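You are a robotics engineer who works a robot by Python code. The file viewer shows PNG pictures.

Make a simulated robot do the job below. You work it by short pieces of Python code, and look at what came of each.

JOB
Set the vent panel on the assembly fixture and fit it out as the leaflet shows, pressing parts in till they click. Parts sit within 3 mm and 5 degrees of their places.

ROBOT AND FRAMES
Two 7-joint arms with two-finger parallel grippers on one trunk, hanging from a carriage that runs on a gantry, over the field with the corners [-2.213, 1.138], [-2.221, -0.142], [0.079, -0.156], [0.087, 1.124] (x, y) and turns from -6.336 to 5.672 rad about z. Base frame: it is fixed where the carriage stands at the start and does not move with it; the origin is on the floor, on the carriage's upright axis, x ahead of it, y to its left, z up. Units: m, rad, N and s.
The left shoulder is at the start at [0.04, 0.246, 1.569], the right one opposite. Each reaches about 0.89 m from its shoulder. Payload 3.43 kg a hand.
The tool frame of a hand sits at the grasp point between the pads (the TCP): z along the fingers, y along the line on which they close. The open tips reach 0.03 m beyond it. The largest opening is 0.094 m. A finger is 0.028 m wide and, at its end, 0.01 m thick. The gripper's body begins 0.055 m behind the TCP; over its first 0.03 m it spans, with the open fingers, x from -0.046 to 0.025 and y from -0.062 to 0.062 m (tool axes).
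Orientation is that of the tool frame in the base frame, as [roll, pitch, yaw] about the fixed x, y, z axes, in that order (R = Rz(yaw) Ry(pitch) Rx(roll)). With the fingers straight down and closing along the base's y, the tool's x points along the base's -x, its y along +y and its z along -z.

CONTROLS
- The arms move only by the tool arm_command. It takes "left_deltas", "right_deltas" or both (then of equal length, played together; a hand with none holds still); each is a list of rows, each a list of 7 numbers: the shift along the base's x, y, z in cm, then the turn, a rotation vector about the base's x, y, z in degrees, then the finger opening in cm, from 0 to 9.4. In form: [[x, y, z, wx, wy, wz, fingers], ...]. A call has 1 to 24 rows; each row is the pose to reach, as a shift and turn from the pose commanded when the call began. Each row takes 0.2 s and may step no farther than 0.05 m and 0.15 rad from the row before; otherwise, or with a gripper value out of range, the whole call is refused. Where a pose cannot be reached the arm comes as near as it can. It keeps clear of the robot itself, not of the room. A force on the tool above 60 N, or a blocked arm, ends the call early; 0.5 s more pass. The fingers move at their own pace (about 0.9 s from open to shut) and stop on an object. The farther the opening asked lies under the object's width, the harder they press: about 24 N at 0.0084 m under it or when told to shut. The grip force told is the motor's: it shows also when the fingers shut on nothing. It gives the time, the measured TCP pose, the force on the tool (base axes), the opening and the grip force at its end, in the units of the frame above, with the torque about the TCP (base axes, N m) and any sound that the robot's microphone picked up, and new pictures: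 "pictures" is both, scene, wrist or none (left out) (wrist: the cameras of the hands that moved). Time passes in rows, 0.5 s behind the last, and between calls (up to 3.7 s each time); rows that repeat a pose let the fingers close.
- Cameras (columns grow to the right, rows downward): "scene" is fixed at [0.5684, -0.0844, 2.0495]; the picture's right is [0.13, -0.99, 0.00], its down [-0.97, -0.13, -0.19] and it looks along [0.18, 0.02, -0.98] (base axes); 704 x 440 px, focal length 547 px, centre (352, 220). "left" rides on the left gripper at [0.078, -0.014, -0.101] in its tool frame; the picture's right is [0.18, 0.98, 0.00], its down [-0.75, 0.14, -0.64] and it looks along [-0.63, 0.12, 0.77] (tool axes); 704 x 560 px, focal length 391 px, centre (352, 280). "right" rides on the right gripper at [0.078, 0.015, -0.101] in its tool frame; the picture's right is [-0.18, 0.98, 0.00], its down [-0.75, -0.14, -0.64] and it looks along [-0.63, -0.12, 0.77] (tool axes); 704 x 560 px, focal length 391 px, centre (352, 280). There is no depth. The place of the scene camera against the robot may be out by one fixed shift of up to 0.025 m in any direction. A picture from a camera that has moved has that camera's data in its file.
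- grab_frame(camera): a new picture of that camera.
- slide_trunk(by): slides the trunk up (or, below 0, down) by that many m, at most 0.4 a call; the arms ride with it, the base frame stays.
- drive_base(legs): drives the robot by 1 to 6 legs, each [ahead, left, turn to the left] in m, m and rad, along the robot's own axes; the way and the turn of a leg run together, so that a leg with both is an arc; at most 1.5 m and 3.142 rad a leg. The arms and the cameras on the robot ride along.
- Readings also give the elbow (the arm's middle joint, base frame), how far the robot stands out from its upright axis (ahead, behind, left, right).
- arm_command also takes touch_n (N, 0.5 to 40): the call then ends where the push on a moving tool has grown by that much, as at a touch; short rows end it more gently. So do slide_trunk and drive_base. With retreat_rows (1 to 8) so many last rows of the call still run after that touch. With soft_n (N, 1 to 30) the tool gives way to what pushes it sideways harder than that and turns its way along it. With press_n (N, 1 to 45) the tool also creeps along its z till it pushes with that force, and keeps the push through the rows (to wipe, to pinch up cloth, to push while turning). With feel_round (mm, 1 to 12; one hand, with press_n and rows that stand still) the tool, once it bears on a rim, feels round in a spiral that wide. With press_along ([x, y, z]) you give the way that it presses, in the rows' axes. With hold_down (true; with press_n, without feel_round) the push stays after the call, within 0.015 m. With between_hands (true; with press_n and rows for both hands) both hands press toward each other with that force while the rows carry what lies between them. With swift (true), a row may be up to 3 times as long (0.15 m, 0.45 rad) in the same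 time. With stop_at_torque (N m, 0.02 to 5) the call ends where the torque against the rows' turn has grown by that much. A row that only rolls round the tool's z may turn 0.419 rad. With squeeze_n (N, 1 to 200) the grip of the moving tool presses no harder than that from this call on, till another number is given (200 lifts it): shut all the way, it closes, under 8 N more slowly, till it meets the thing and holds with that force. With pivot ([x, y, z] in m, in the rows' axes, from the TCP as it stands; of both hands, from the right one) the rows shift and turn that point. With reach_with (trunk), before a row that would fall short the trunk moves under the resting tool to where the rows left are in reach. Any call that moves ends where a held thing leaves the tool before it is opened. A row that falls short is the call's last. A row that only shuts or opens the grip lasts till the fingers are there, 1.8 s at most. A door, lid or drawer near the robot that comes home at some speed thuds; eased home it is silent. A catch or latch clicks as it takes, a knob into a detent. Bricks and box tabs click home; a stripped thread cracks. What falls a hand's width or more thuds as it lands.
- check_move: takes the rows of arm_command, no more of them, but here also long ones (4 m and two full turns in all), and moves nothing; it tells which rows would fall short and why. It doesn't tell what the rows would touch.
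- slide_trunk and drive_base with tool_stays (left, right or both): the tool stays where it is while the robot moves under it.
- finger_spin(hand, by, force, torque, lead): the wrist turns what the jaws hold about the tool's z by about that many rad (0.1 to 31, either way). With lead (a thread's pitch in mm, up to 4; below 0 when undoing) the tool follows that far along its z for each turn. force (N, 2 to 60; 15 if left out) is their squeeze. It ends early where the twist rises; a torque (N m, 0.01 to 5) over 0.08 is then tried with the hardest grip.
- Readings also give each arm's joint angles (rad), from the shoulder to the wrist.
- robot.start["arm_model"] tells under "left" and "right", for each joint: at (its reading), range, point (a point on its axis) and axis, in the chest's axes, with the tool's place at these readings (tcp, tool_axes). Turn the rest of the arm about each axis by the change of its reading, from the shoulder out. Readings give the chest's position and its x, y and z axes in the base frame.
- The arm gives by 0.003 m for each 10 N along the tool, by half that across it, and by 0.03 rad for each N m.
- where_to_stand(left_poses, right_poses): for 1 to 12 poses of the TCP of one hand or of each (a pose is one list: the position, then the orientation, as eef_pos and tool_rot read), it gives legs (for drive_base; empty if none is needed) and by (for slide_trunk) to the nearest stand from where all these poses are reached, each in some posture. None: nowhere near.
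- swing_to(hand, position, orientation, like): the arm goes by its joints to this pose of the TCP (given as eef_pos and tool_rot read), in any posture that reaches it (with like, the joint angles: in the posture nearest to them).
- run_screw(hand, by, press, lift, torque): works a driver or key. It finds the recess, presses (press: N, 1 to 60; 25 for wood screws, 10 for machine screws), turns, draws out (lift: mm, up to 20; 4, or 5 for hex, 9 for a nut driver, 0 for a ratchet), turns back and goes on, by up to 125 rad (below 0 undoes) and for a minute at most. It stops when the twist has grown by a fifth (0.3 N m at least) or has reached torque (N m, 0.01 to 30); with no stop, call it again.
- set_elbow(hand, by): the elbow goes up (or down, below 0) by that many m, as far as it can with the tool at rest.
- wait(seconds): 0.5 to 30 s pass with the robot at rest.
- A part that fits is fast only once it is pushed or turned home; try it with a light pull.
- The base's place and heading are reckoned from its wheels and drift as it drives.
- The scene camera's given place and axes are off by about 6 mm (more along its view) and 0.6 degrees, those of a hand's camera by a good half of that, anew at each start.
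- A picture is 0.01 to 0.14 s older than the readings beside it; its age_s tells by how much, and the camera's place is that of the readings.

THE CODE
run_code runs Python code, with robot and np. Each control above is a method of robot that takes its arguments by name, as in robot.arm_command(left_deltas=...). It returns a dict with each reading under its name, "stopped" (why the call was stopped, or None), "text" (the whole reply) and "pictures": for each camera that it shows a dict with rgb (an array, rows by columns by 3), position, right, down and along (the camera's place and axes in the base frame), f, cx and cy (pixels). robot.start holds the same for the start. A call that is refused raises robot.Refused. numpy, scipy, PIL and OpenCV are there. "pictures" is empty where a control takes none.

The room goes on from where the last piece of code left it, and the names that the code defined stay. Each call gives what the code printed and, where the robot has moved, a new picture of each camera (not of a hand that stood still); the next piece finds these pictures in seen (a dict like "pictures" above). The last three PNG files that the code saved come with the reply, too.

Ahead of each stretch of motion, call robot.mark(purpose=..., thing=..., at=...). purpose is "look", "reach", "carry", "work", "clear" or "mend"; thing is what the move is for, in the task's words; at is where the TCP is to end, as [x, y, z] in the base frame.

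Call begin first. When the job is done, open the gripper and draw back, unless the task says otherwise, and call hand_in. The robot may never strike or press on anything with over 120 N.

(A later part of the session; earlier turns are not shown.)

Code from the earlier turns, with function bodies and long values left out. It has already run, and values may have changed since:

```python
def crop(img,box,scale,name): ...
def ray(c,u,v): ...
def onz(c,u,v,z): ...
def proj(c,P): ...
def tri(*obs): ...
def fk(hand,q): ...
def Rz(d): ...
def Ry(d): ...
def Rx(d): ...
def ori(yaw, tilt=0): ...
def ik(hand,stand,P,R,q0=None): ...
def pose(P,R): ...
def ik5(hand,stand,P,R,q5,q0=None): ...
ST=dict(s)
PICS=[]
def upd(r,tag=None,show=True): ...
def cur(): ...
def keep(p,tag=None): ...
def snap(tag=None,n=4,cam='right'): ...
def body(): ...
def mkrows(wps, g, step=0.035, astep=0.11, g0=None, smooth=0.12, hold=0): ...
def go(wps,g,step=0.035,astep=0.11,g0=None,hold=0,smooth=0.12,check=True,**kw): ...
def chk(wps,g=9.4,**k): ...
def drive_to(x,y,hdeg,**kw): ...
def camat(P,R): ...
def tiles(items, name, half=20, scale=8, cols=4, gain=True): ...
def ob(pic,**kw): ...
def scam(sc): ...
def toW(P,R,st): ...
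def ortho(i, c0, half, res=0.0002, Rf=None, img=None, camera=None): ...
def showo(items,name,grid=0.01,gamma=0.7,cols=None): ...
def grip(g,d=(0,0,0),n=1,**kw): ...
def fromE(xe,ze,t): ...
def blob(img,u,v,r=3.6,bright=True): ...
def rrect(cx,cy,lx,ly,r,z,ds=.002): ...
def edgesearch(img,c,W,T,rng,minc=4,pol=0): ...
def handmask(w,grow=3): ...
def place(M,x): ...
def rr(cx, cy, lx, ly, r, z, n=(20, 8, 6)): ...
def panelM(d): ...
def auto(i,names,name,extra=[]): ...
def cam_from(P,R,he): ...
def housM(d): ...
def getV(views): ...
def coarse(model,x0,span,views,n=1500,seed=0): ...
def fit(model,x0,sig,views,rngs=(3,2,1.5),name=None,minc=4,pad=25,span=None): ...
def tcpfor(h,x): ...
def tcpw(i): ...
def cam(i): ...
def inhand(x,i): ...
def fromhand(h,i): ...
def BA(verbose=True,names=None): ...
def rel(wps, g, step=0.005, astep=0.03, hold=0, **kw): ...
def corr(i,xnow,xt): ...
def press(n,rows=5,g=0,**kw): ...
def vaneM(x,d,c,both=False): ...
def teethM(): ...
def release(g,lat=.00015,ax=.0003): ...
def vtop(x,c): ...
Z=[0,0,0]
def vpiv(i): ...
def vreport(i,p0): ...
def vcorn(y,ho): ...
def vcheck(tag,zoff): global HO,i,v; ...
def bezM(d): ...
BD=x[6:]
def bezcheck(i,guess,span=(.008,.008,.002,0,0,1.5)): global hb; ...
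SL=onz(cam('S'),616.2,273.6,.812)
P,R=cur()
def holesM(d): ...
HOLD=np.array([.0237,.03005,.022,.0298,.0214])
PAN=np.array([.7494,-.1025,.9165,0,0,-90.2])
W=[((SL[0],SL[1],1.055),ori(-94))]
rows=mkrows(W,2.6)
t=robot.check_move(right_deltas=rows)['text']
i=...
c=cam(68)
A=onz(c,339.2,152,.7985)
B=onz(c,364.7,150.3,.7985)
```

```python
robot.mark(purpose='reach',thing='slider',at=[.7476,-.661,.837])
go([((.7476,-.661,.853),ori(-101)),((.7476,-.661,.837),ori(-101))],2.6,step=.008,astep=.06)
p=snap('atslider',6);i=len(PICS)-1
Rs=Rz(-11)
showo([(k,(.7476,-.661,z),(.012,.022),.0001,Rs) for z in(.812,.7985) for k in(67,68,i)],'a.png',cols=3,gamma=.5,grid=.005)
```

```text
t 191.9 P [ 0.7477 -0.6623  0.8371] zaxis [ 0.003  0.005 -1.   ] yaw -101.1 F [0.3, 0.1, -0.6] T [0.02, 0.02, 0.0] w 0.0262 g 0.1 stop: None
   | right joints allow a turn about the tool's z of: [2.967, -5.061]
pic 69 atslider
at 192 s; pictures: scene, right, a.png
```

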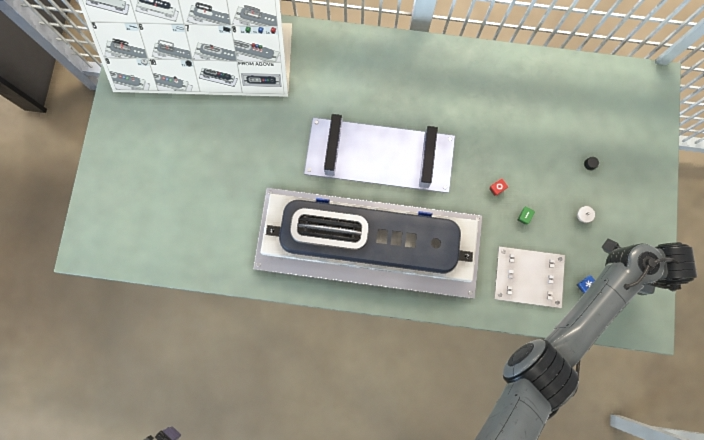

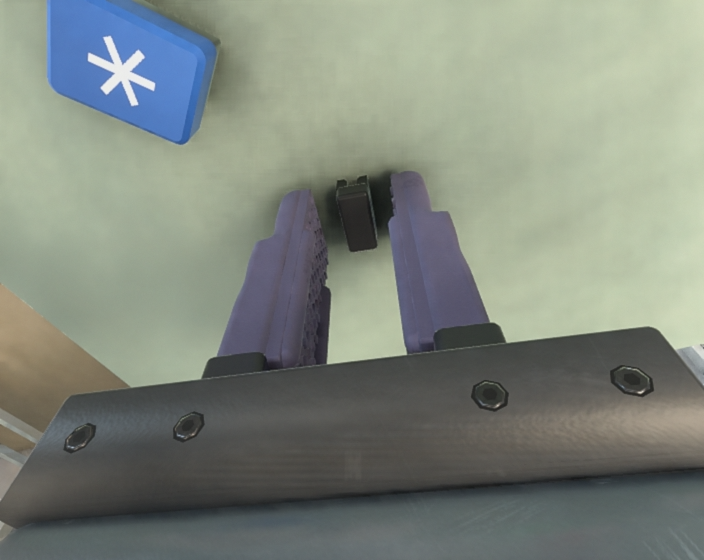

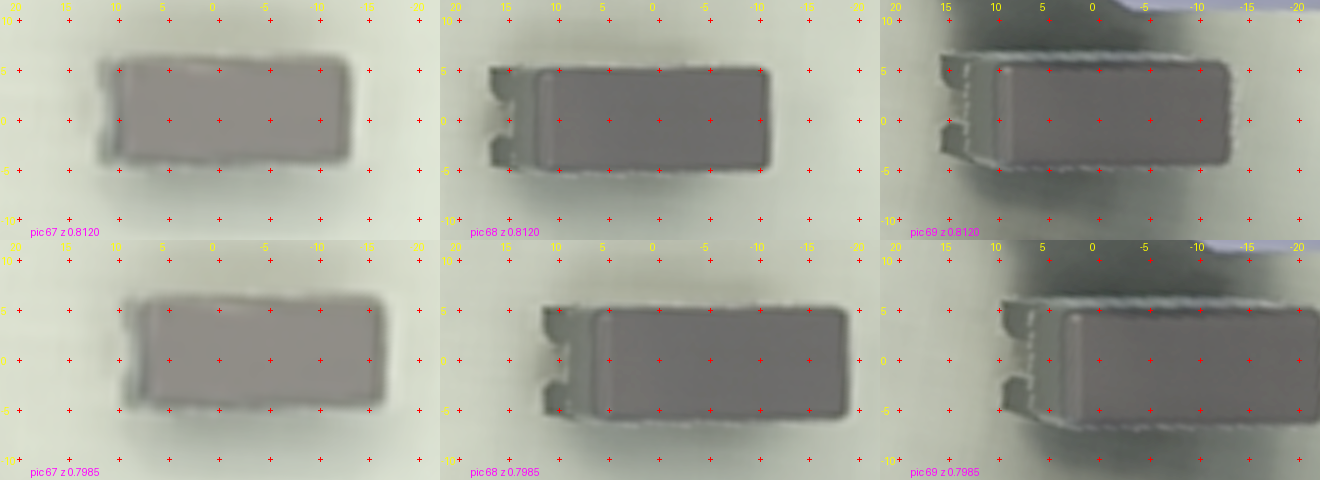

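```python
grip(0,d=(.0004,0,0))
p=snap('slidergrip',4)
assert .007<ST['right_grip_width']<.013
robot.mark(purpose='carry',thing='slider',at=[.7495,-.017,.966])
upd(robot.slide_trunk(by=0.17))
W=[((.7495,-.06,.99),ori(-90.2)),((.7495,-.017,.98),ori(-90.2))]
rows=mkrows(W,0,step=.038);t=robot.check_move(right_deltas=rows)['text'];print(len(rows),t)
def bezfit(i,guess=(.7495,-.0167,.93,0,0,-90.2),name=None):
    return fit(lambda x,c:np.r_[place(bezM(BD),x),place(teethM()-[0,0,.0035,0,0,0],x)],guess,[.003]*3+[.2,.2,1],[i],span=[.003,.003,.002,0,0,1],name=name)
if 'every row' in t:
    upd(robot.arm_command(right_deltas=rows));body()
    p=snap('sliderhover',6);i=len(PICS)-1
    BZ=bezfit(i,name='a.png')
    showo([(i,BZ[:3]+[0,0,.003],(.02,.05),.0001,Rz(BZ[5]+90)),(i,np.r_[BZ[:2],cur()[0][2]-.0386],(.02,.05),.0001,Rz(BZ[5]+90))],'b.png',cols=1,gamma=.5,grid=.005)
```

```text
t 192.7 P [ 0.7476 -0.6622  0.8369] zaxis [ 0.003  0.005 -1.   ] yaw -101.1 F [0.1, -0.1, -0.1] T [-0.02, 0.01, -0.03] w 0.0102 g 23.8 stop: None
   | right joints allow a turn about the tool's z of: [2.967, -5.061]
pic 70 slidergrip
t 195.4 P [ 0.7477 -0.6614  1.0069] zaxis [ 0.003  0.005 -1.   ] yaw -101.1 F [-0.5, 0.1, 0.1] T [-0.01, 0.03, -0.04] w 0.0099 g 23.7 stop: None
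23 every row is in reach
t 200.2 P [ 0.752  -0.0157  0.9804] zaxis [ 0.003 -0.005 -1.   ] yaw -90.5 F [-0.1, 0.4, -0.5] T [0.01, -0.03, 0.0] w 0.0099 g 24.7 stop: None
   | right joints allow a turn about the tool's z of: [2.094, -6.283]
q [0.393, 0.234, 0.248, 1.18, 1.134, -1.689, 1.127] elbow [0.4574, -0.1578, 1.179] base [0.076, -0.143, 1.002] chest [0.0734, -0.1445, 1.4684]
pic 71 sliderhover
fit [  0.7517  -0.0157   0.9304  -0.0825  -0.0885 -90.5264] n 152 med|e| 0.20 sd [0.0001 0.0001 0.0001 0.1837 0.1221 0.0749]
at 200 s; pictures: scene, right, left, a.png, b.png
```

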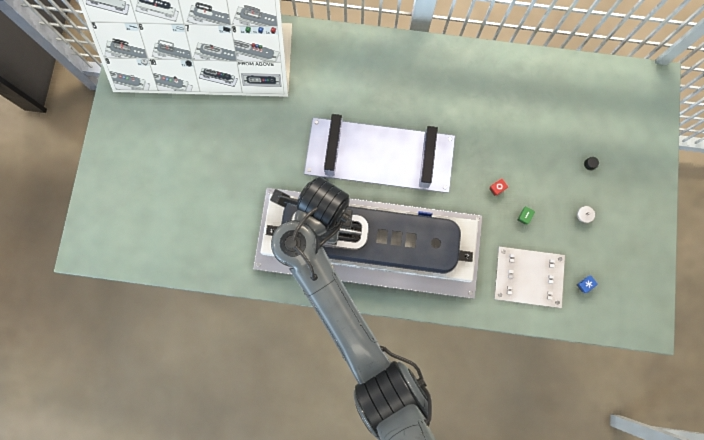

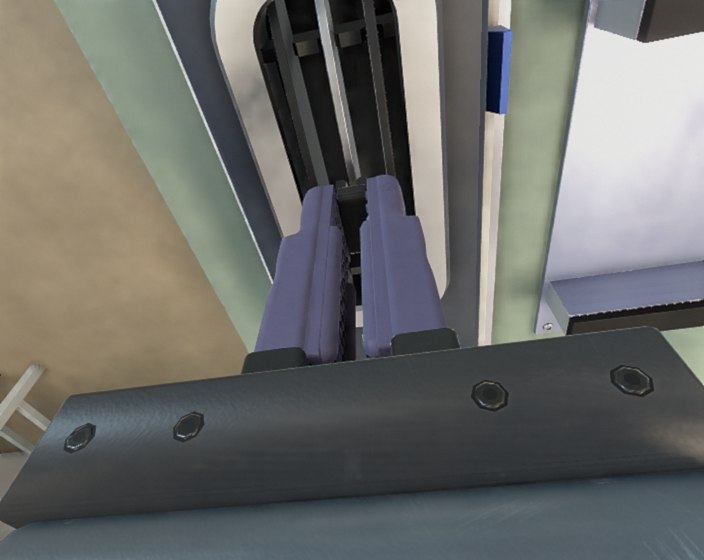

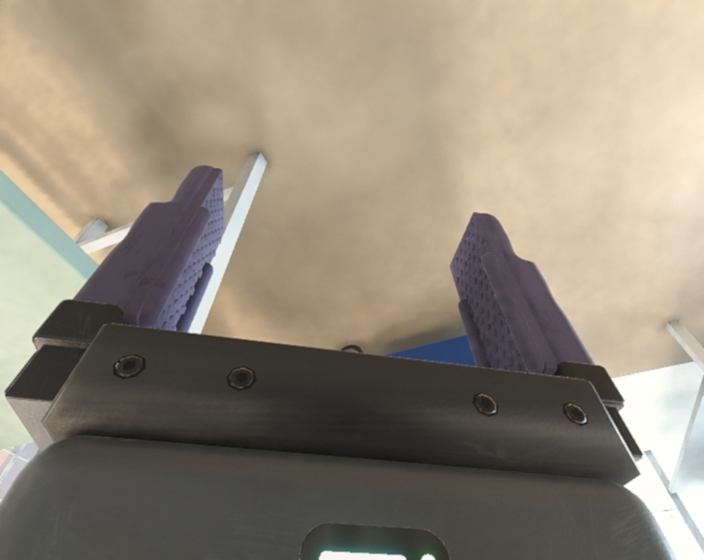

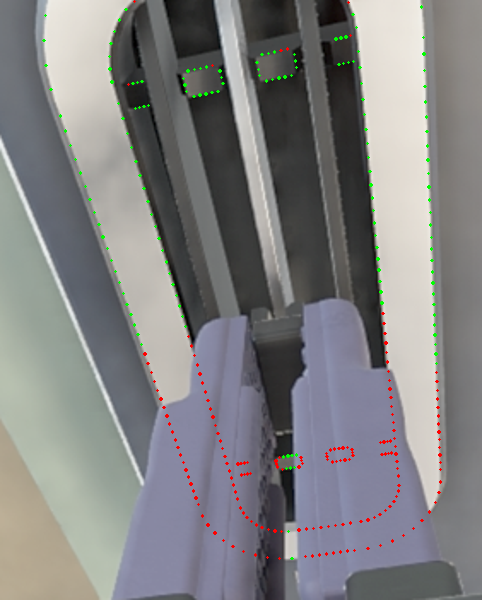

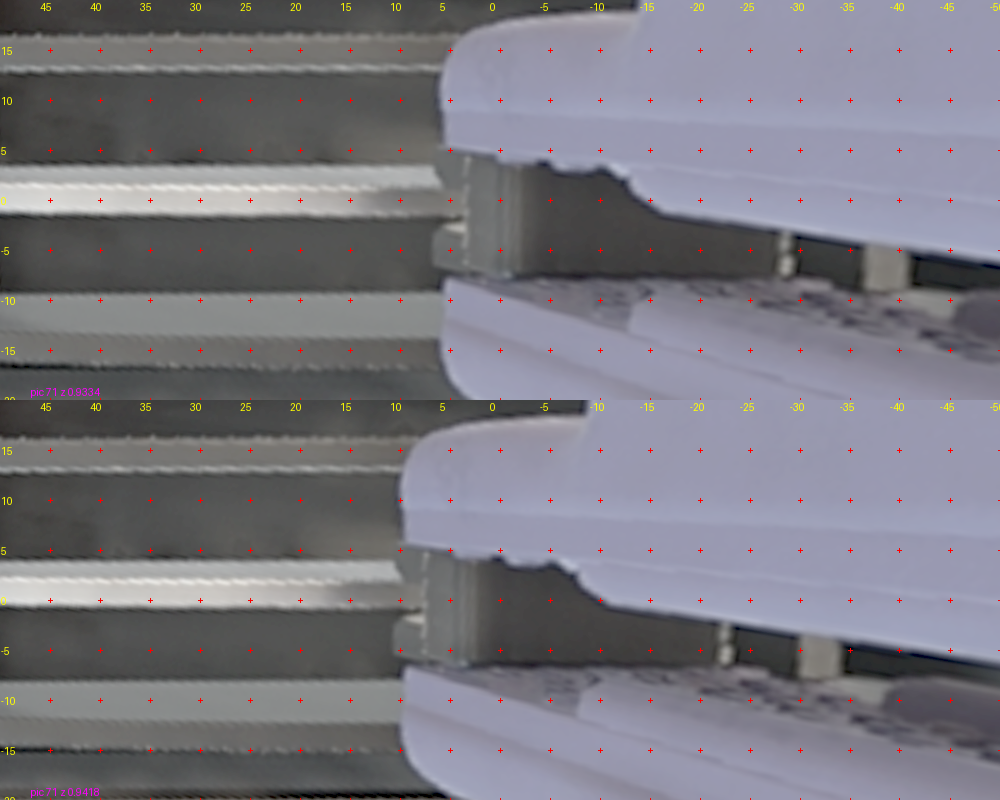

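```python
rel([([-.0002,.0006,-.005],Z),([-.0003,.0008,-.018],Z)],0,step=.003,touch_n=8)
p=snap('sliderin',6);i=len(PICS)-1
BZ=bezfit(i,BZ);print(cur()[0]-BZ[:3])
showo([(i,np.r_[BZ[:2],cur()[0][2]-.0325],(.02,.05),.0001,Rz(BZ[5]+90))],'b.png',cols=1,gamma=.5,grid=.005)
```

```text
t 202.6 P [ 0.7515 -0.0159  0.966 ] zaxis [ 0.001 -0.003 -1.   ] yaw -90.5 F [-0.6, -1.0, 0.9] T [0.06, 0.05, -0.01] w 0.0099 g 24.1 stop: stopped in row 9 (right hand): the force on the tool changed by as much as was asked; the commanded pose now lies on the row's line, as far along as the tool got
   | right joints allow a turn about the tool's z of: [2.269, -6.283]
   | heard: snap
   | stopped in row 9 (right hand): the force on the tool changed by as much as was asked; the commanded pose now lies on the row's line, as far along as the tool got
pic 72 sliderin
fit [  0.7509  -0.0159   0.9296  -0.1203  -0.2042 -90.5025] n 150 med|e| 0.19 sd [0.     0.     0.0001 0.1802 0.1076 0.0718]
[0.0006 0.     0.0364]
at 203 s; pictures: scene, right, b.png
```

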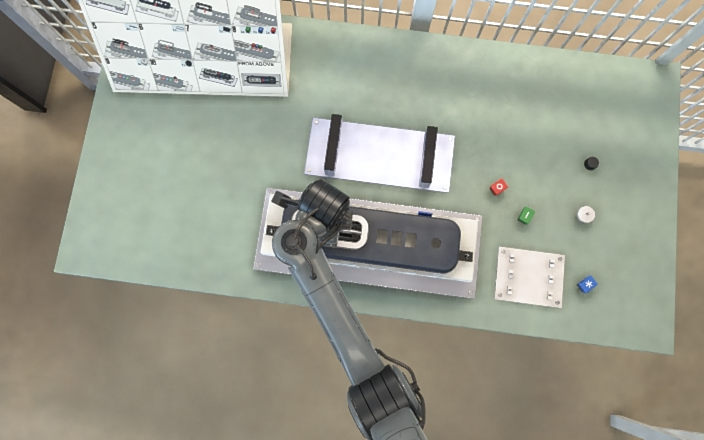

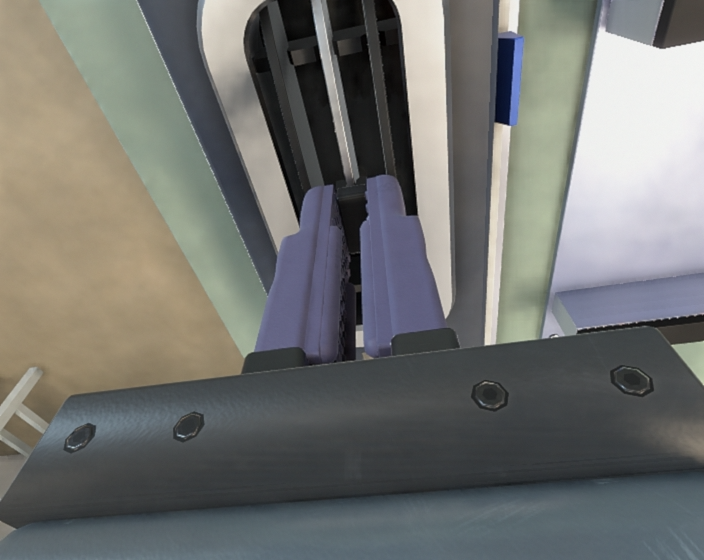

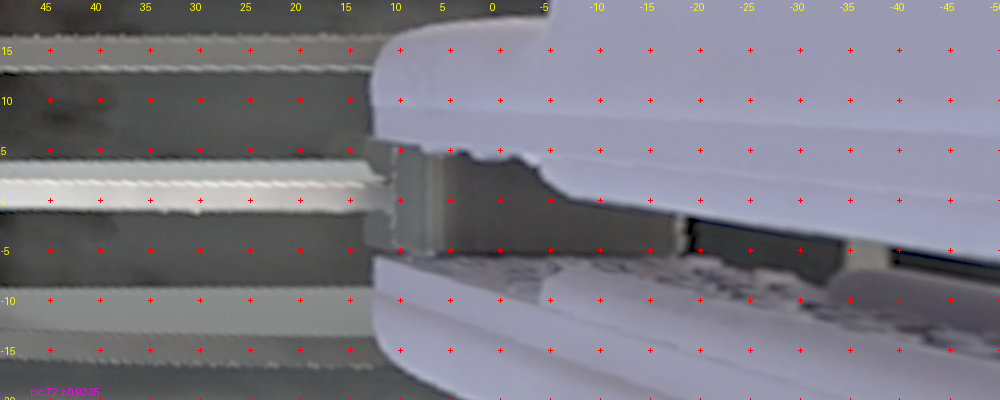

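```python
def capM(x,d): return place(rr(0,0,d[0],d[1],.002,0,(10,14,0)),x)
x=fit(lambda x,c:capM(x,x[6:]),[.8535,-.4472,.8286,0,0,-104,.025,.033],[.003,.003,.001,.1,.1,3,.002,.002],[2,23],span=[.002,.002,0,0,0,8,.002,.002]);GR=x[:6];CAP=x[6:]
RD=fit(lambda x,c:capM(x,CAP),[.9116,-.381,.8286,0,0,-136],[.003,.003,.001,.1,.1,3],[2,3],span=[.002,.002,0,0,0,8])
robot.mark(purpose='clear',thing='slider',at=[.752,-.02,.995])
grip(2.4,d=(0,0,.001))
robot.mark(purpose='reach',thing='green button',at=[.8535,-.4472,.851])
P,R=cur()
W=[(P+[0,-.002,.026],R),((GR[0],GR[1],.992),ori(GR[5]))]
rows=mkrows(W,5.2,smooth=.07);t=robot.check_move(right_deltas=rows)['text'];print(len(rows),t,np.round(rows[:4],2))
if 'every row' in t:
    upd(robot.arm_command(right_deltas=rows))
    p=snap('greenhigh',4)
    upd(robot.slide_trunk(by=-0.11));body()
    p=snap('green',6);i=len(PICS)-1
    crop(((p['rgb']/255)**.6*255).astype(np.uint8),(250,60,450,260),4,'a.png')
    showo([(k,np.r_[GR[:2],z],(.022,.03),.0001,Rz(GR[5]+90)) for z in(.8286,.7985) for k in(i-1,i)],'b.png',cols=2,gamma=.6,grid=.005)
```

```text
fit [   0.8542   -0.4475    0.8264   -0.0003    0.0162 -113.3014    0.026
    0.0328] n 94 med|e| 0.21 sd [0.0003 0.0003 0.0003 0.0998 0.0996 0.8177 0.0002 0.0005]
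fit [   0.9117   -0.3792    0.8277    0.0249    0.0013 -138.6908] n 71 med|e| 0.20 sd [0.0002 0.0004 0.0005 0.0991 0.0998 0.6631]
t 203.3 P [ 0.751  -0.0159  0.9661] zaxis [ 0.002 -0.002 -1.   ] yaw -90.4 F [0.5, 0.5, -0.7] T [-0.02, 0.01, 0.0] w 0.0241 g 0.1 stop: None
   | right joints allow a turn about the tool's z of: [2.269, -6.283]
18 every row is in reach [[ 0.   -0.03  0.45  0.    0.    0.    5.2 ]
 [ 0.04 -0.3   1.62  0.    0.   -0.1   5.2 ]
 [ 0.35 -1.67  2.54  0.    0.   -0.78  5.2 ]
 [ 1.06 -4.61  2.6   0.01  0.01 -2.35  5.2 ]]
t 207.4 P [ 0.8529 -0.448   0.9932] zaxis [-0.    -0.004 -1.   ] yaw -113.0 F [1.0, 0.4, -0.3] T [0.02, -0.02, -0.01] w 0.0519 g 0.0 stop: None
   | right joints allow a turn about the tool's z of: [3.491, -6.109]
pic 73 greenhigh
t 209.3 P [ 0.8535 -0.4469  0.8847] zaxis [ 0.002 -0.005 -1.   ] yaw -112.9 F [0.9, 0.2, -0.2] T [0.0, -0.04, 0.02] w 0.0519 g 0.1 stop: None
q [0.307, 0.686, 1.204, 0.773, 0.846, -1.477, 0.843] elbow [0.5477, -0.2969, 1.1314] base [0.076, -0.143, 1.002] chest [0.0745, -0.1438, 1.3585]
pic 74 green
at 209 s; pictures: scene, right, left, a.png, b.png
```

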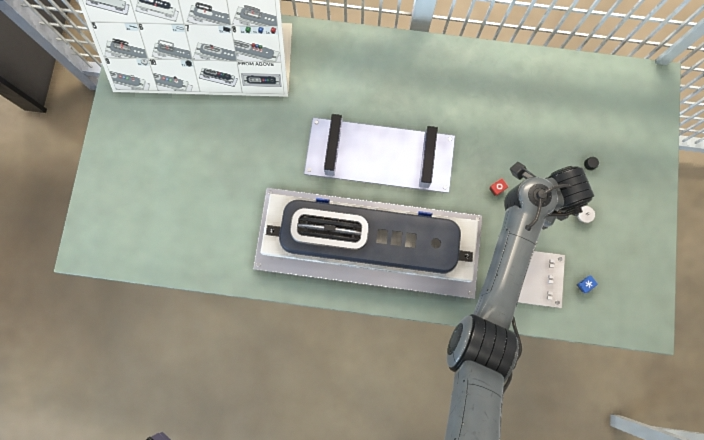

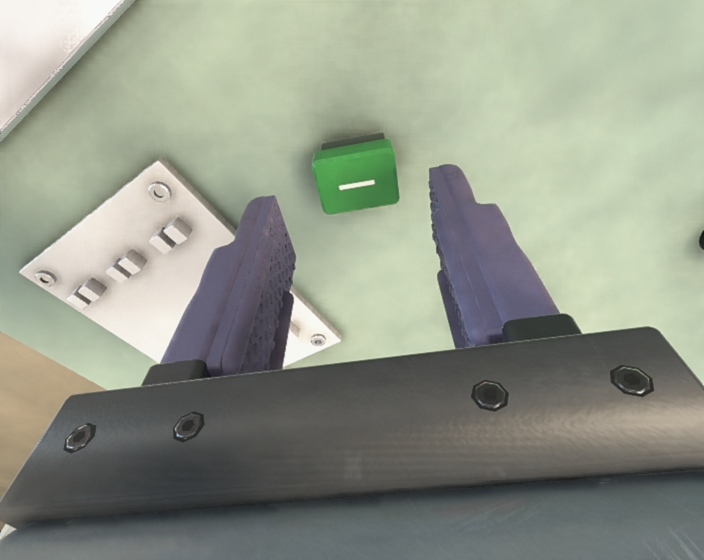

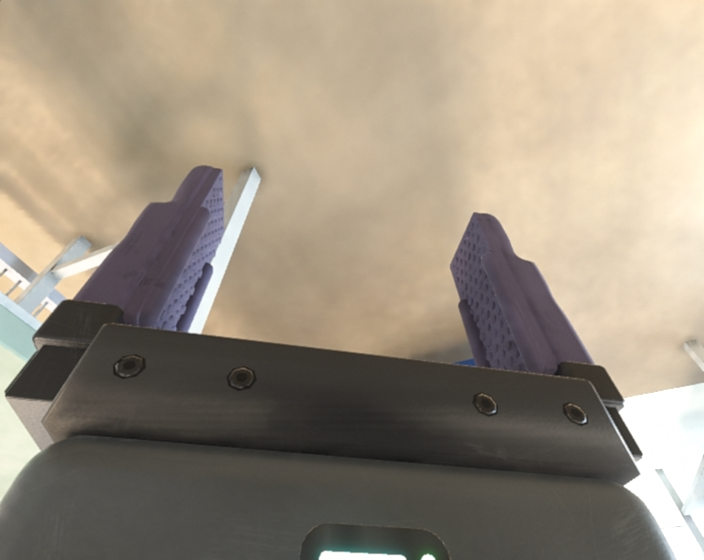

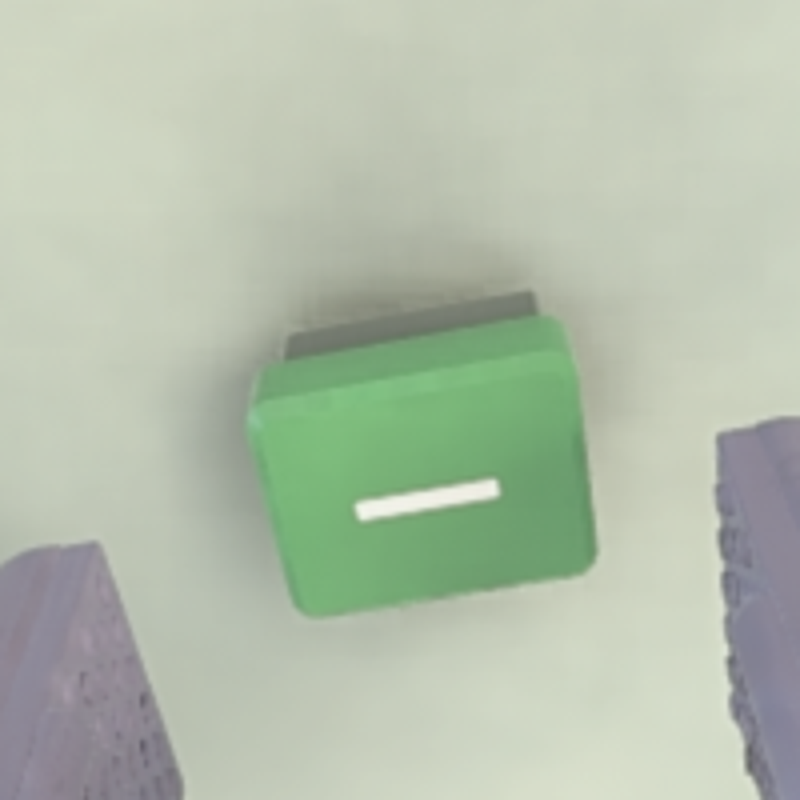

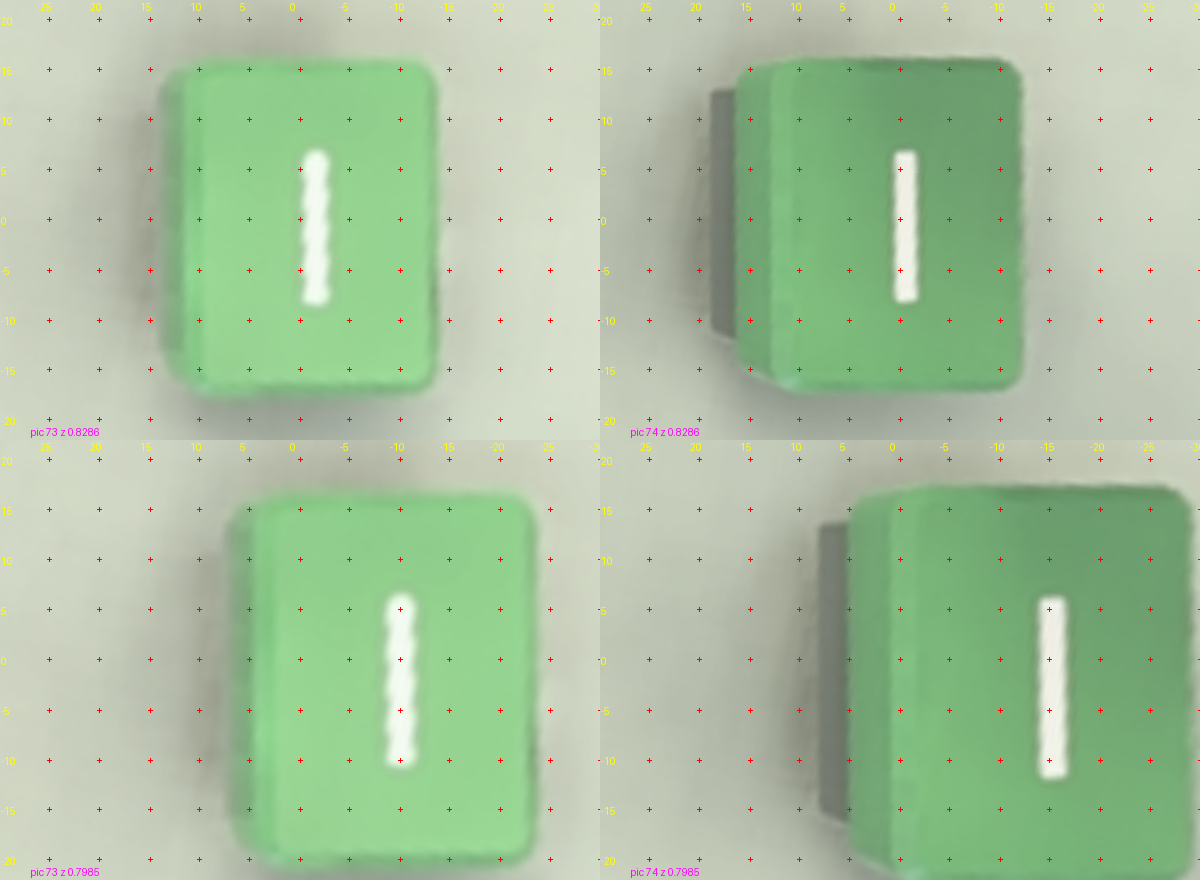

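```python
def symc(i,guess,z,r=.0105):
    res=.0002;a=ortho(i,np.r_[guess[:2],z],.02,res).astype(float).min(2)
    n=a.shape[0];X,Y=np.meshgrid(.02-(np.arange(n)+.5)*res,.02-(np.arange(n)+.5)*res,indexing='ij');c=np.zeros(2)
    for k in range(4):
        m=np.hypot(X-c[0],Y-c[1])<r;lo,hi=np.percentile(a[m],[30,98]);w=np.clip((a-lo)/(hi-lo)*2-.5,0,1)*m;c=np.array([(X*w).sum(),(Y*w).sum()])/w.sum()
    print('symbol',c+guess[:2],'area mm2 %.1f'%(w.sum()*res*res*1e6),'contrast',round(hi-lo));return np.r_[c+guess[:2],z],w.sum()*res*res*1e6
def holefit(i,which,name=None,guess=None):
    s3,sp,sl,sw,hd=HOLD
    parts=[rr(s3+k*sp,0,sl,sw,0,0,(8,10,0)) for k in which if k<3]+([rr(.136,0,hd,hd,hd/2,0,(0,0,8))] if 3 in which else [])
    M=np.concatenate(parts)
    return fit(lambda x,c:place(M,x),PAN if guess is None else guess,[.003,.003,.001]+[.1,.1,.3],[i],span=[.003,.003,.001,0,0,.3],name=name)
def holepos(pan,k): return pan[:3]+Rz(pan[5])@[HOLD[0]+k*HOLD[1] if k<3 else .136,0,0]
def takebutton(B,i):
    c0,a0=symc(i,B,.8286)
    go([((c0[0],c0[1],.868),ori(B[5])),((c0[0],c0[1],.851),ori(B[5]))],5.2,step=.009)
    snap('atbutton',3);i=len(PICS)-1
    c1,a1=symc(i,c0,.8286);d=c1-cur()[0]
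    assert np.hypot(*d[:2])<.0035 and abs(a1/a0-1)<.25,(d,a0,a1)
    grip(0,d=(d[0]*.6,d[1]*.6,0))
    snap('buttongrip',4);i=len(PICS)-1
    c1,a1=symc(i,c1,.8286);P,R=tcpw(i);h=R.T@(c1-P);print('in hand',h)
    assert .03<ST['right_grip_width']<.036
    return h
hbt=takebutton(GR,i)
T=holepos(PAN,2)
robot.mark(purpose='carry',thing='green button',at=[float(T[0]),float(T[1]),.95])
upd(robot.slide_trunk(by=0.14))
W=[((T[0]+.004,T[1]-.03,.99),ori(-92)),((T[0]+.0005,T[1],.977),ori(-90.3))]
rows=mkrows(W,0,hold=1);t=robot.check_move(right_deltas=rows)['text'];print(len(rows),t)
if 'every row' in t:
    upd(robot.arm_command(right_deltas=rows));body()
    p=snap('greenhover',5);i=len(PICS)-1
    pan=holefit(i,[0,1],'a.png')
    P,R=tcpw(i);print('stem bottom - hole',P+R@(hbt+[0,0,.03])-holepos(pan,2))
```

```text
symbol [ 0.8533 -0.4477] area mm2 30.3 contrast 149
t 210.7 P [ 0.8521 -0.4458  0.8513] zaxis [ 0.002  0.003 -1.   ] yaw -113.3 F [0.0, 0.1, 0.7] T [0.0, 0.01, -0.01] w 0.0519 g 0.1 stop: None
   | right joints allow a turn about the tool's z of: [2.443, -5.76]
pic 75 atbutton
symbol [ 0.8517 -0.4468] area mm2 29.8 contrast 136
t 211.7 P [ 0.8519 -0.4471  0.8513] zaxis [ 0.001  0.002 -1.   ] yaw -113.3 F [-0.5, 0.3, -0.1] T [-0.01, -0.04, 0.0] w 0.033 g 23.8 stop: None
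   | right joints allow a turn about the tool's z of: [2.443, -5.76]
pic 76 buttongrip
symbol [ 0.8512 -0.4475] area mm2 28.6 contrast 135
in hand [-0.0007 -0.0005  0.0227]
t 214.0 P [ 0.8533 -0.4468  0.9909] zaxis [ 0.002  0.003 -1.   ] yaw -113.3 F [0.0, 1.2, -0.9] T [0.01, -0.01, 0.01] w 0.033 g 24.2 stop: None
13 every row is in reach
t 216.8 P [ 0.748  -0.1867  0.9781] zaxis [-0.004  0.002 -1.   ] yaw -90.8 F [-0.9, -0.9, -0.4] T [0.01, 0.05, 0.01] w 0.033 g 23.8 stop: None
   | right joints allow a turn about the tool's z of: [2.443, -5.934]
q [0.175, 0.227, 0.635, 1.332, 1.124, -1.658, 0.801] elbow [0.4294, -0.2238, 1.1808] base [0.076, -0.1431, 1.002] chest [0.0747, -0.145, 1.4986]
pic 77 greenhover
fit [  0.7482  -0.1023   0.9147   0.0081  -0.0062 -90.4696] n 44 med|e| 0.31 sd [0.0002 0.0001 0.0005 0.0999 0.0996 0.1767]
stem bottom - hole [-0.0001 -0.0012  0.0107]
at 217 s; pictures: scene, right, left, a.png
```

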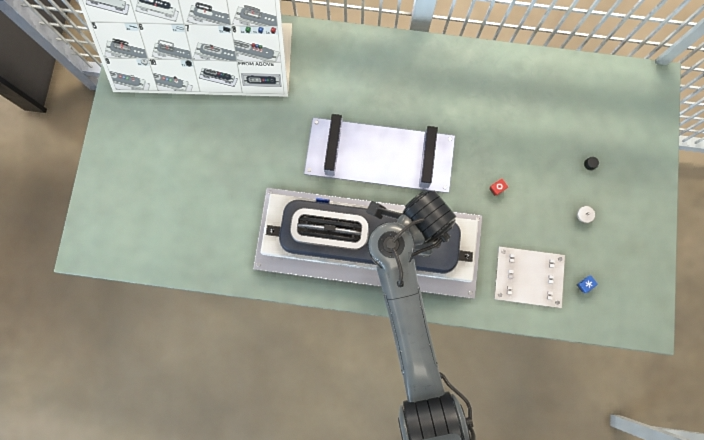

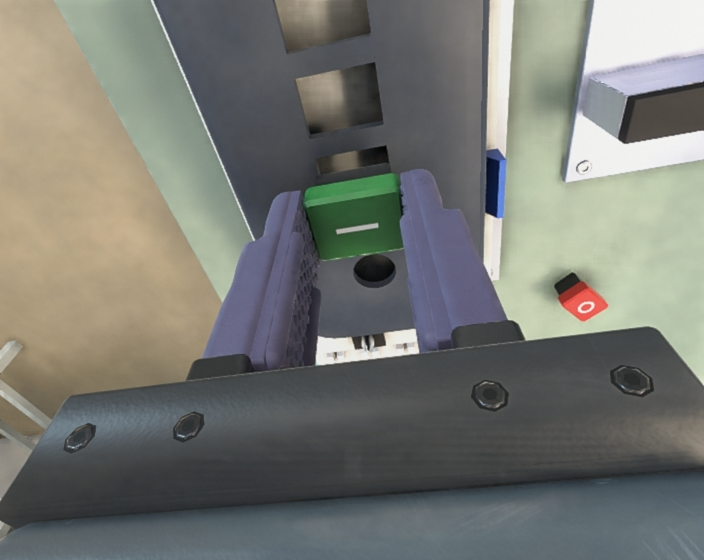

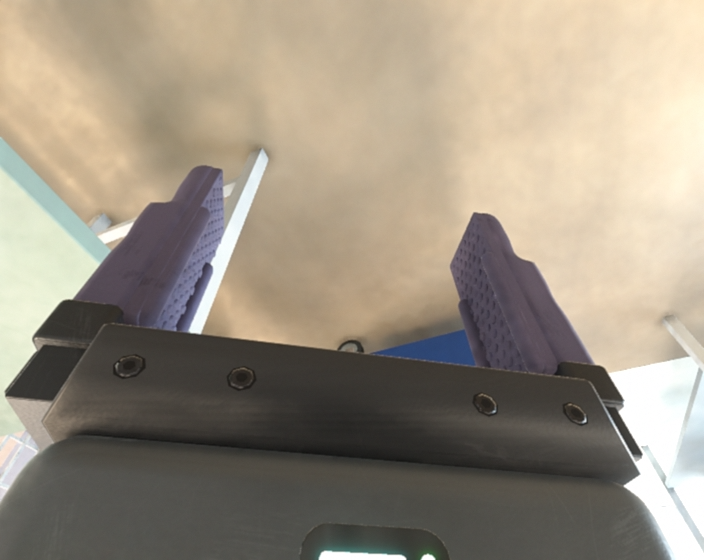

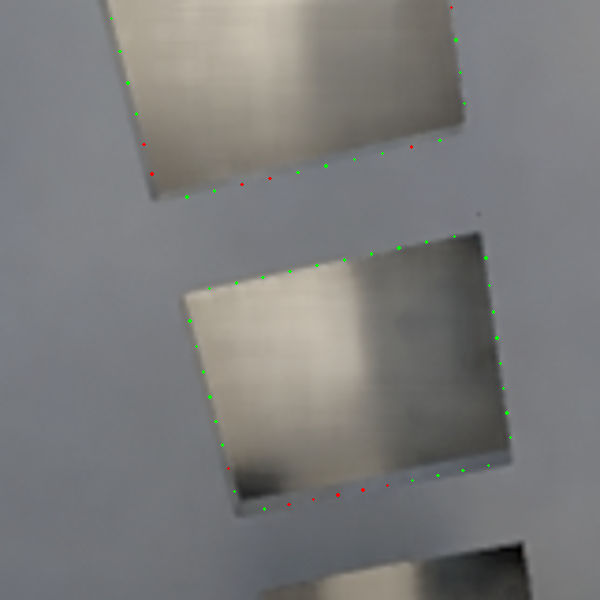

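```python
def insert(pan,k,i,h,depth=.022,tn=8,ln=.03):
    P,R=tcpw(i);e=P+R@(h+[0,0,ln])-holepos(pan,k);yaw=np.degrees(np.arctan2(-R[0,1],R[1,1]))
    rv=[0,0,(pan[5]-yaw)*.8 if k<3 else 0];print('err',e,rv)
    return rel([([-e[0],-e[1],-min(.004,e[2]/2)],rv),([-e[0]-.0002,-e[1],-e[2]-depth],rv)],0,step=.004,touch_n=tn)
insert(pan,2,i,hbt)
p=snap('greenin',5);i=len(PICS)-1
pan=holefit(i,[0,1]);P,R=tcpw(i);print('stem bottom - hole',P+R@(hbt+[0,0,.03])-holepos(pan,2))
```

```text
err [-0.0001 -0.0012  0.0107] [0, 0, np.float64(0.25638565536354463)]
t 219.5 P [ 0.7476 -0.1858  0.95  ] zaxis [-0.001 -0.003 -1.   ] yaw -90.3 F [2.4, -0.6, -0.6] T [0.31, -0.03, 0.03] w 0.033 g 24.3 stop: stopped in row 11 (right hand): the force on the tool changed by as much as was asked; the commanded pose now lies on the row's line, as far along as the tool got
   | right joints allow a turn about the tool's z of: [3.84, -6.283]
   | heard: snap
   | stopped in row 11 (right hand): the force on the tool changed by as much as was asked; the commanded pose now lies on the row's line, as far along as the tool got
pic 78 greenin
fit [  0.748   -0.1033   0.9129   0.0084   0.0098 -90.3531] n 47 med|e| 0.29 sd [0.0001 0.0001 0.0004 0.0999 0.0995 0.1468]
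stem bottom - hole [-0.0004  0.0005 -0.0156]
at 220 s; pictures: scene, right
```

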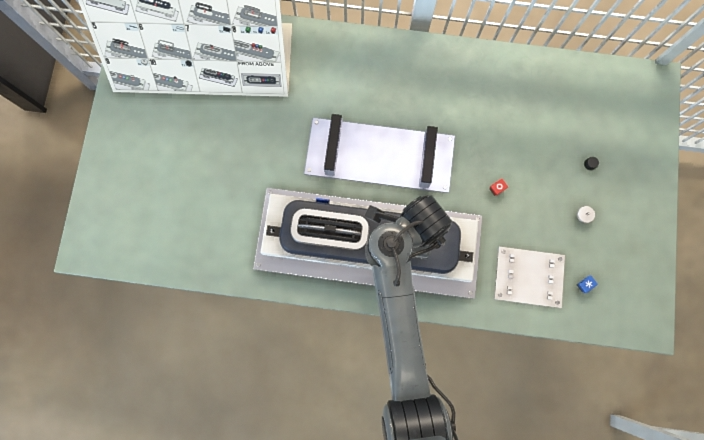

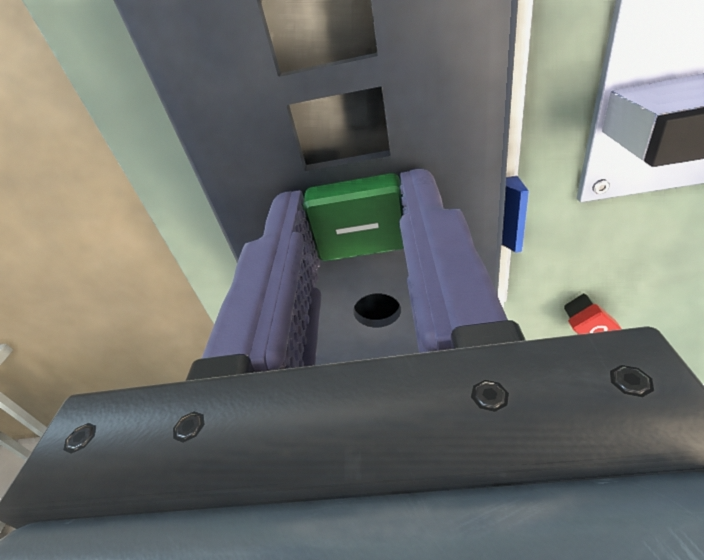

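```python
B0=onz(cam('S'),588.9,284.1,.8286)
BL=fit(lambda x,c:capM(x,CAP),np.r_[B0[:2],.827,0,0,-138],[.003,.003,.0005,.1,.1,3],[68,69],span=[.003,.003,0,0,0,10])
def tobutton(B,name,zh,gopen=4.4,g=5.2,zl=.882):
    P,R=cur()
    robot.mark(purpose='reach',thing=name,at=[float(B[0]),float(B[1]),.851])
    W=[(P+[0,-.002,.03],R),((B[0],B[1],zh),ori(B[5]))]
    rows=mkrows(W,g,smooth=.07);t=robot.check_move(right_deltas=rows)['text'];print(len(rows),t)
    assert 'every row' in t
    upd(robot.arm_command(right_deltas=rows))
    snap('high',4)
    upd(robot.slide_trunk(by=float(zl-zh)));body()
    snap(name,5);return len(PICS)-1
robot.mark(purpose='clear',thing='green button',at=[.748,-.188,.98])
grip(4.4,d=(0,0,.001))
i=tobutton(BL,'blue button',.99)
BL=fit(lambda x,c:capM(x,CAP),BL,[.003,.003,.0005,.1,.1,3],[i],span=[.004,.004,0,0,0,6],name='a.png')
```

```text
fit [   0.7147   -0.5923    0.8266    0.0081    0.0145 -138.111 ] n 45 med|e| 0.34 sd [0.0001 0.0001 0.0002 0.0994 0.0995 0.3366]
t 220.3 P [ 0.7476 -0.1848  0.9504] zaxis [-0.001 -0.003 -1.   ] yaw -90.3 F [0.1, 0.9, 0.0] T [-0.01, 0.0, 0.0] w 0.0442 g 0.0 stop: None
   | right joints allow a turn about the tool's z of: [3.84, -6.283]
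17 every row is in reach
t 224.2 P [ 0.7151 -0.5942  0.991 ] zaxis [ 0.003  0.004 -1.   ] yaw -138.1 F [0.2, -0.4, 0.8] T [-0.01, 0.02, -0.02] w 0.052 g 0.0 stop: None
   | right joints allow a turn about the tool's z of: [3.142, -6.283]
pic 79 high
t 226.1 P [ 0.7171 -0.594   0.8835] zaxis [ 0.002  0.002 -1.   ] yaw -138.1 F [-0.4, -0.9, 0.2] T [0.01, 0.01, 0.0] w 0.052 g 0.0 stop: None
q [0.04, 0.602, 1.655, 0.918, 0.984, -1.47, 0.792] elbow [0.4941, -0.3521, 1.1299] base [0.076, -0.143, 1.002] chest [0.0741, -0.1452, 1.3899]
pic 80 blue button
fit [   0.7157   -0.5937    0.8259    0.0069    0.0482 -137.7309] n 40 med|e| 0.24 sd [0.0002 0.0001 0.0004 0.0999 0.099  0.4197]
at 226 s; pictures: scene, right, left, a.png
```

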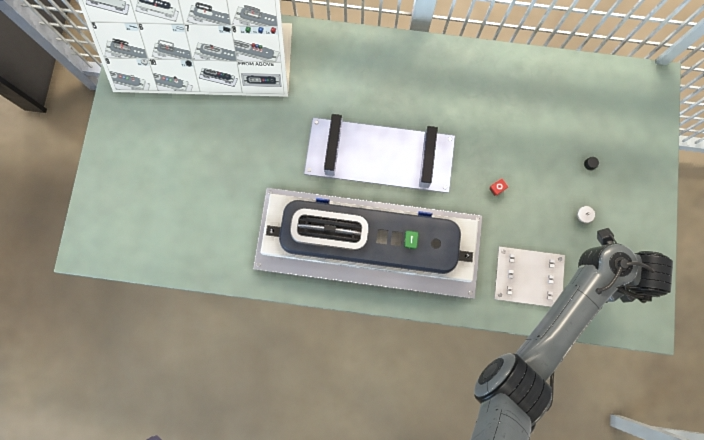

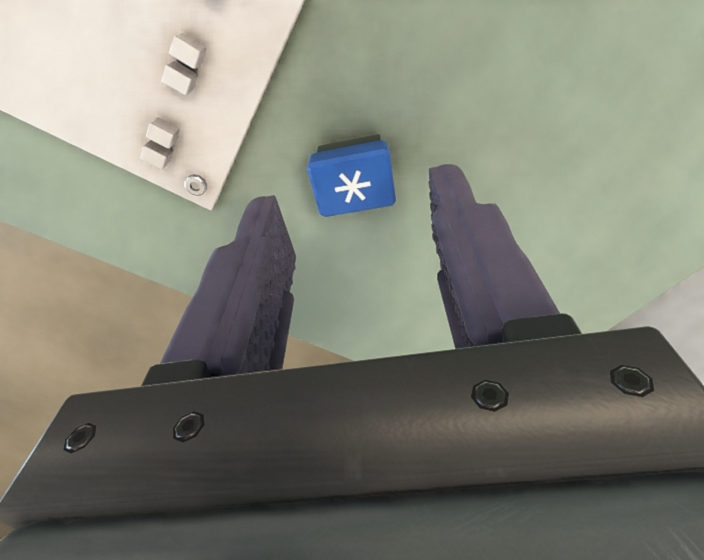

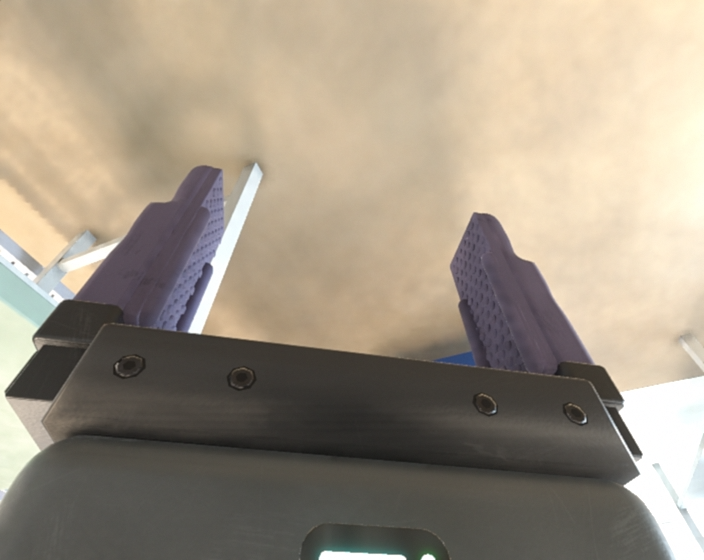

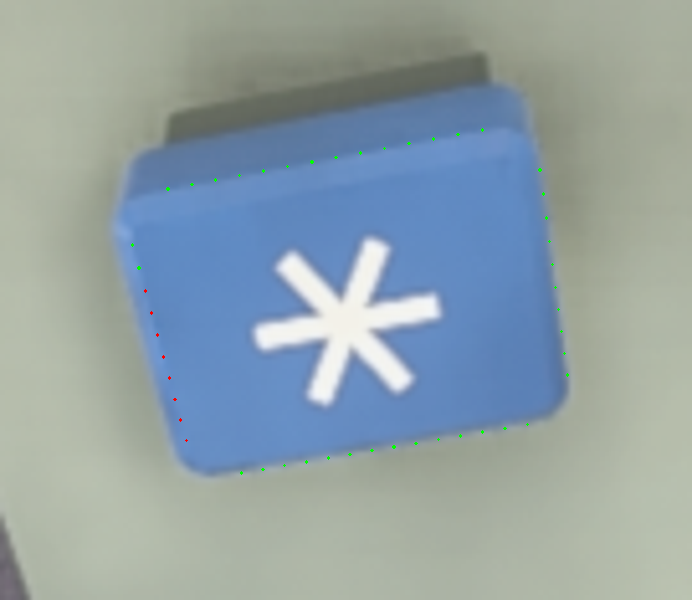

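```python
def carrybutton(k,name,up,h):
    T=holepos(PAN,k)
    robot.mark(purpose='carry',thing=name,at=[float(T[0]),float(T[1]),.95])
    upd(robot.slide_trunk(by=up))
    W=[((T[0],T[1]-.012,.993),ori(-91)),((T[0]-.0003,T[1]+.0005,.977),ori(-90.3))]
    rows=mkrows(W,0,hold=1,smooth=.06);t=robot.check_move(right_deltas=rows)['text'];print(len(rows),t)
    assert 'every row' in t
    upd(robot.arm_command(right_deltas=rows));body()
    snap('hover',5);i=len(PICS)-1
    return i
hbt=takebutton(BL,i)
i=carrybutton(1,'blue button',.143,hbt)
pan=holefit(i,[0,3],'a.png')
P,R=tcpw(i);print('stem bottom - hole',P+R@(hbt+[0,0,.03])-holepos(pan,1))
showo([(i,holepos(pan,1),(.022,.045),.00013),(i,np.r_[holepos(pan,1)[:2],P[2]-.0515],(.022,.045),.00013)],'b.png',grid=.005,gamma=.55)
```

```text
symbol [ 0.7156 -0.593 ] area mm2 80.8 contrast 175
t 227.6 P [ 0.7135 -0.592   0.8493] zaxis [ 0.002  0.002 -1.   ] yaw -138.1 F [-0.1, -0.8, -0.4] T [0.01, 0.0, 0.03] w 0.052 g 0.1 stop: None
   | right joints allow a turn about the tool's z of: [2.967, -6.283]
pic 81 atbutton
symbol [ 0.7153 -0.5926] area mm2 78.6 contrast 171
t 228.3 P [ 0.7152 -0.5924  0.8515] zaxis [-0.004 -0.    -1.   ] yaw -137.9 F [-0.2, 0.5, -0.2] T [0.02, 0.01, 0.01] w 0.0331 g 23.6 stop: None
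   | right joints allow a turn about the tool's z of: [2.967, -6.283]
pic 82 buttongrip
symbol [ 0.7148 -0.5924] area mm2 78.5 contrast 159
in hand [-0.0002 -0.0002  0.0229]
t 230.6 P [ 0.7157 -0.5931  0.9946] zaxis [-0.004 -0.    -1.   ] yaw -137.9 F [-0.7, 0.2, 0.0] T [0.02, 0.01, 0.01] w 0.0331 g 23.2 stop: None
18 every row is in reach
t 234.5 P [ 0.7482 -0.156   0.9775] zaxis [ 0.004 -0.003 -1.   ] yaw -90.2 F [-0.4, 1.2, -0.5] T [0.0, 0.01, 0.04] w 0.0331 g 24.6 stop: None
   | right joints allow a turn about the tool's z of: [3.84, -6.283]
q [0.314, 0.136, 0.742, 1.194, 1.122, -1.442, 0.716] elbow [0.4294, -0.1741, 1.223] base [0.076, -0.143, 1.002] chest [0.0743, -0.145, 1.5348]
pic 83 hover
fit [  0.7491  -0.1022   0.917    0.005   -0.0149 -90.1517] n 59 med|e| 0.10 sd [0.0001 0.0001 0.0003 0.0995 0.0928 0.0707]
stem bottom - hole [-0.0008 -0.0004  0.0076]
at 234 s; pictures: scene, right, left, a.png, b.png
```

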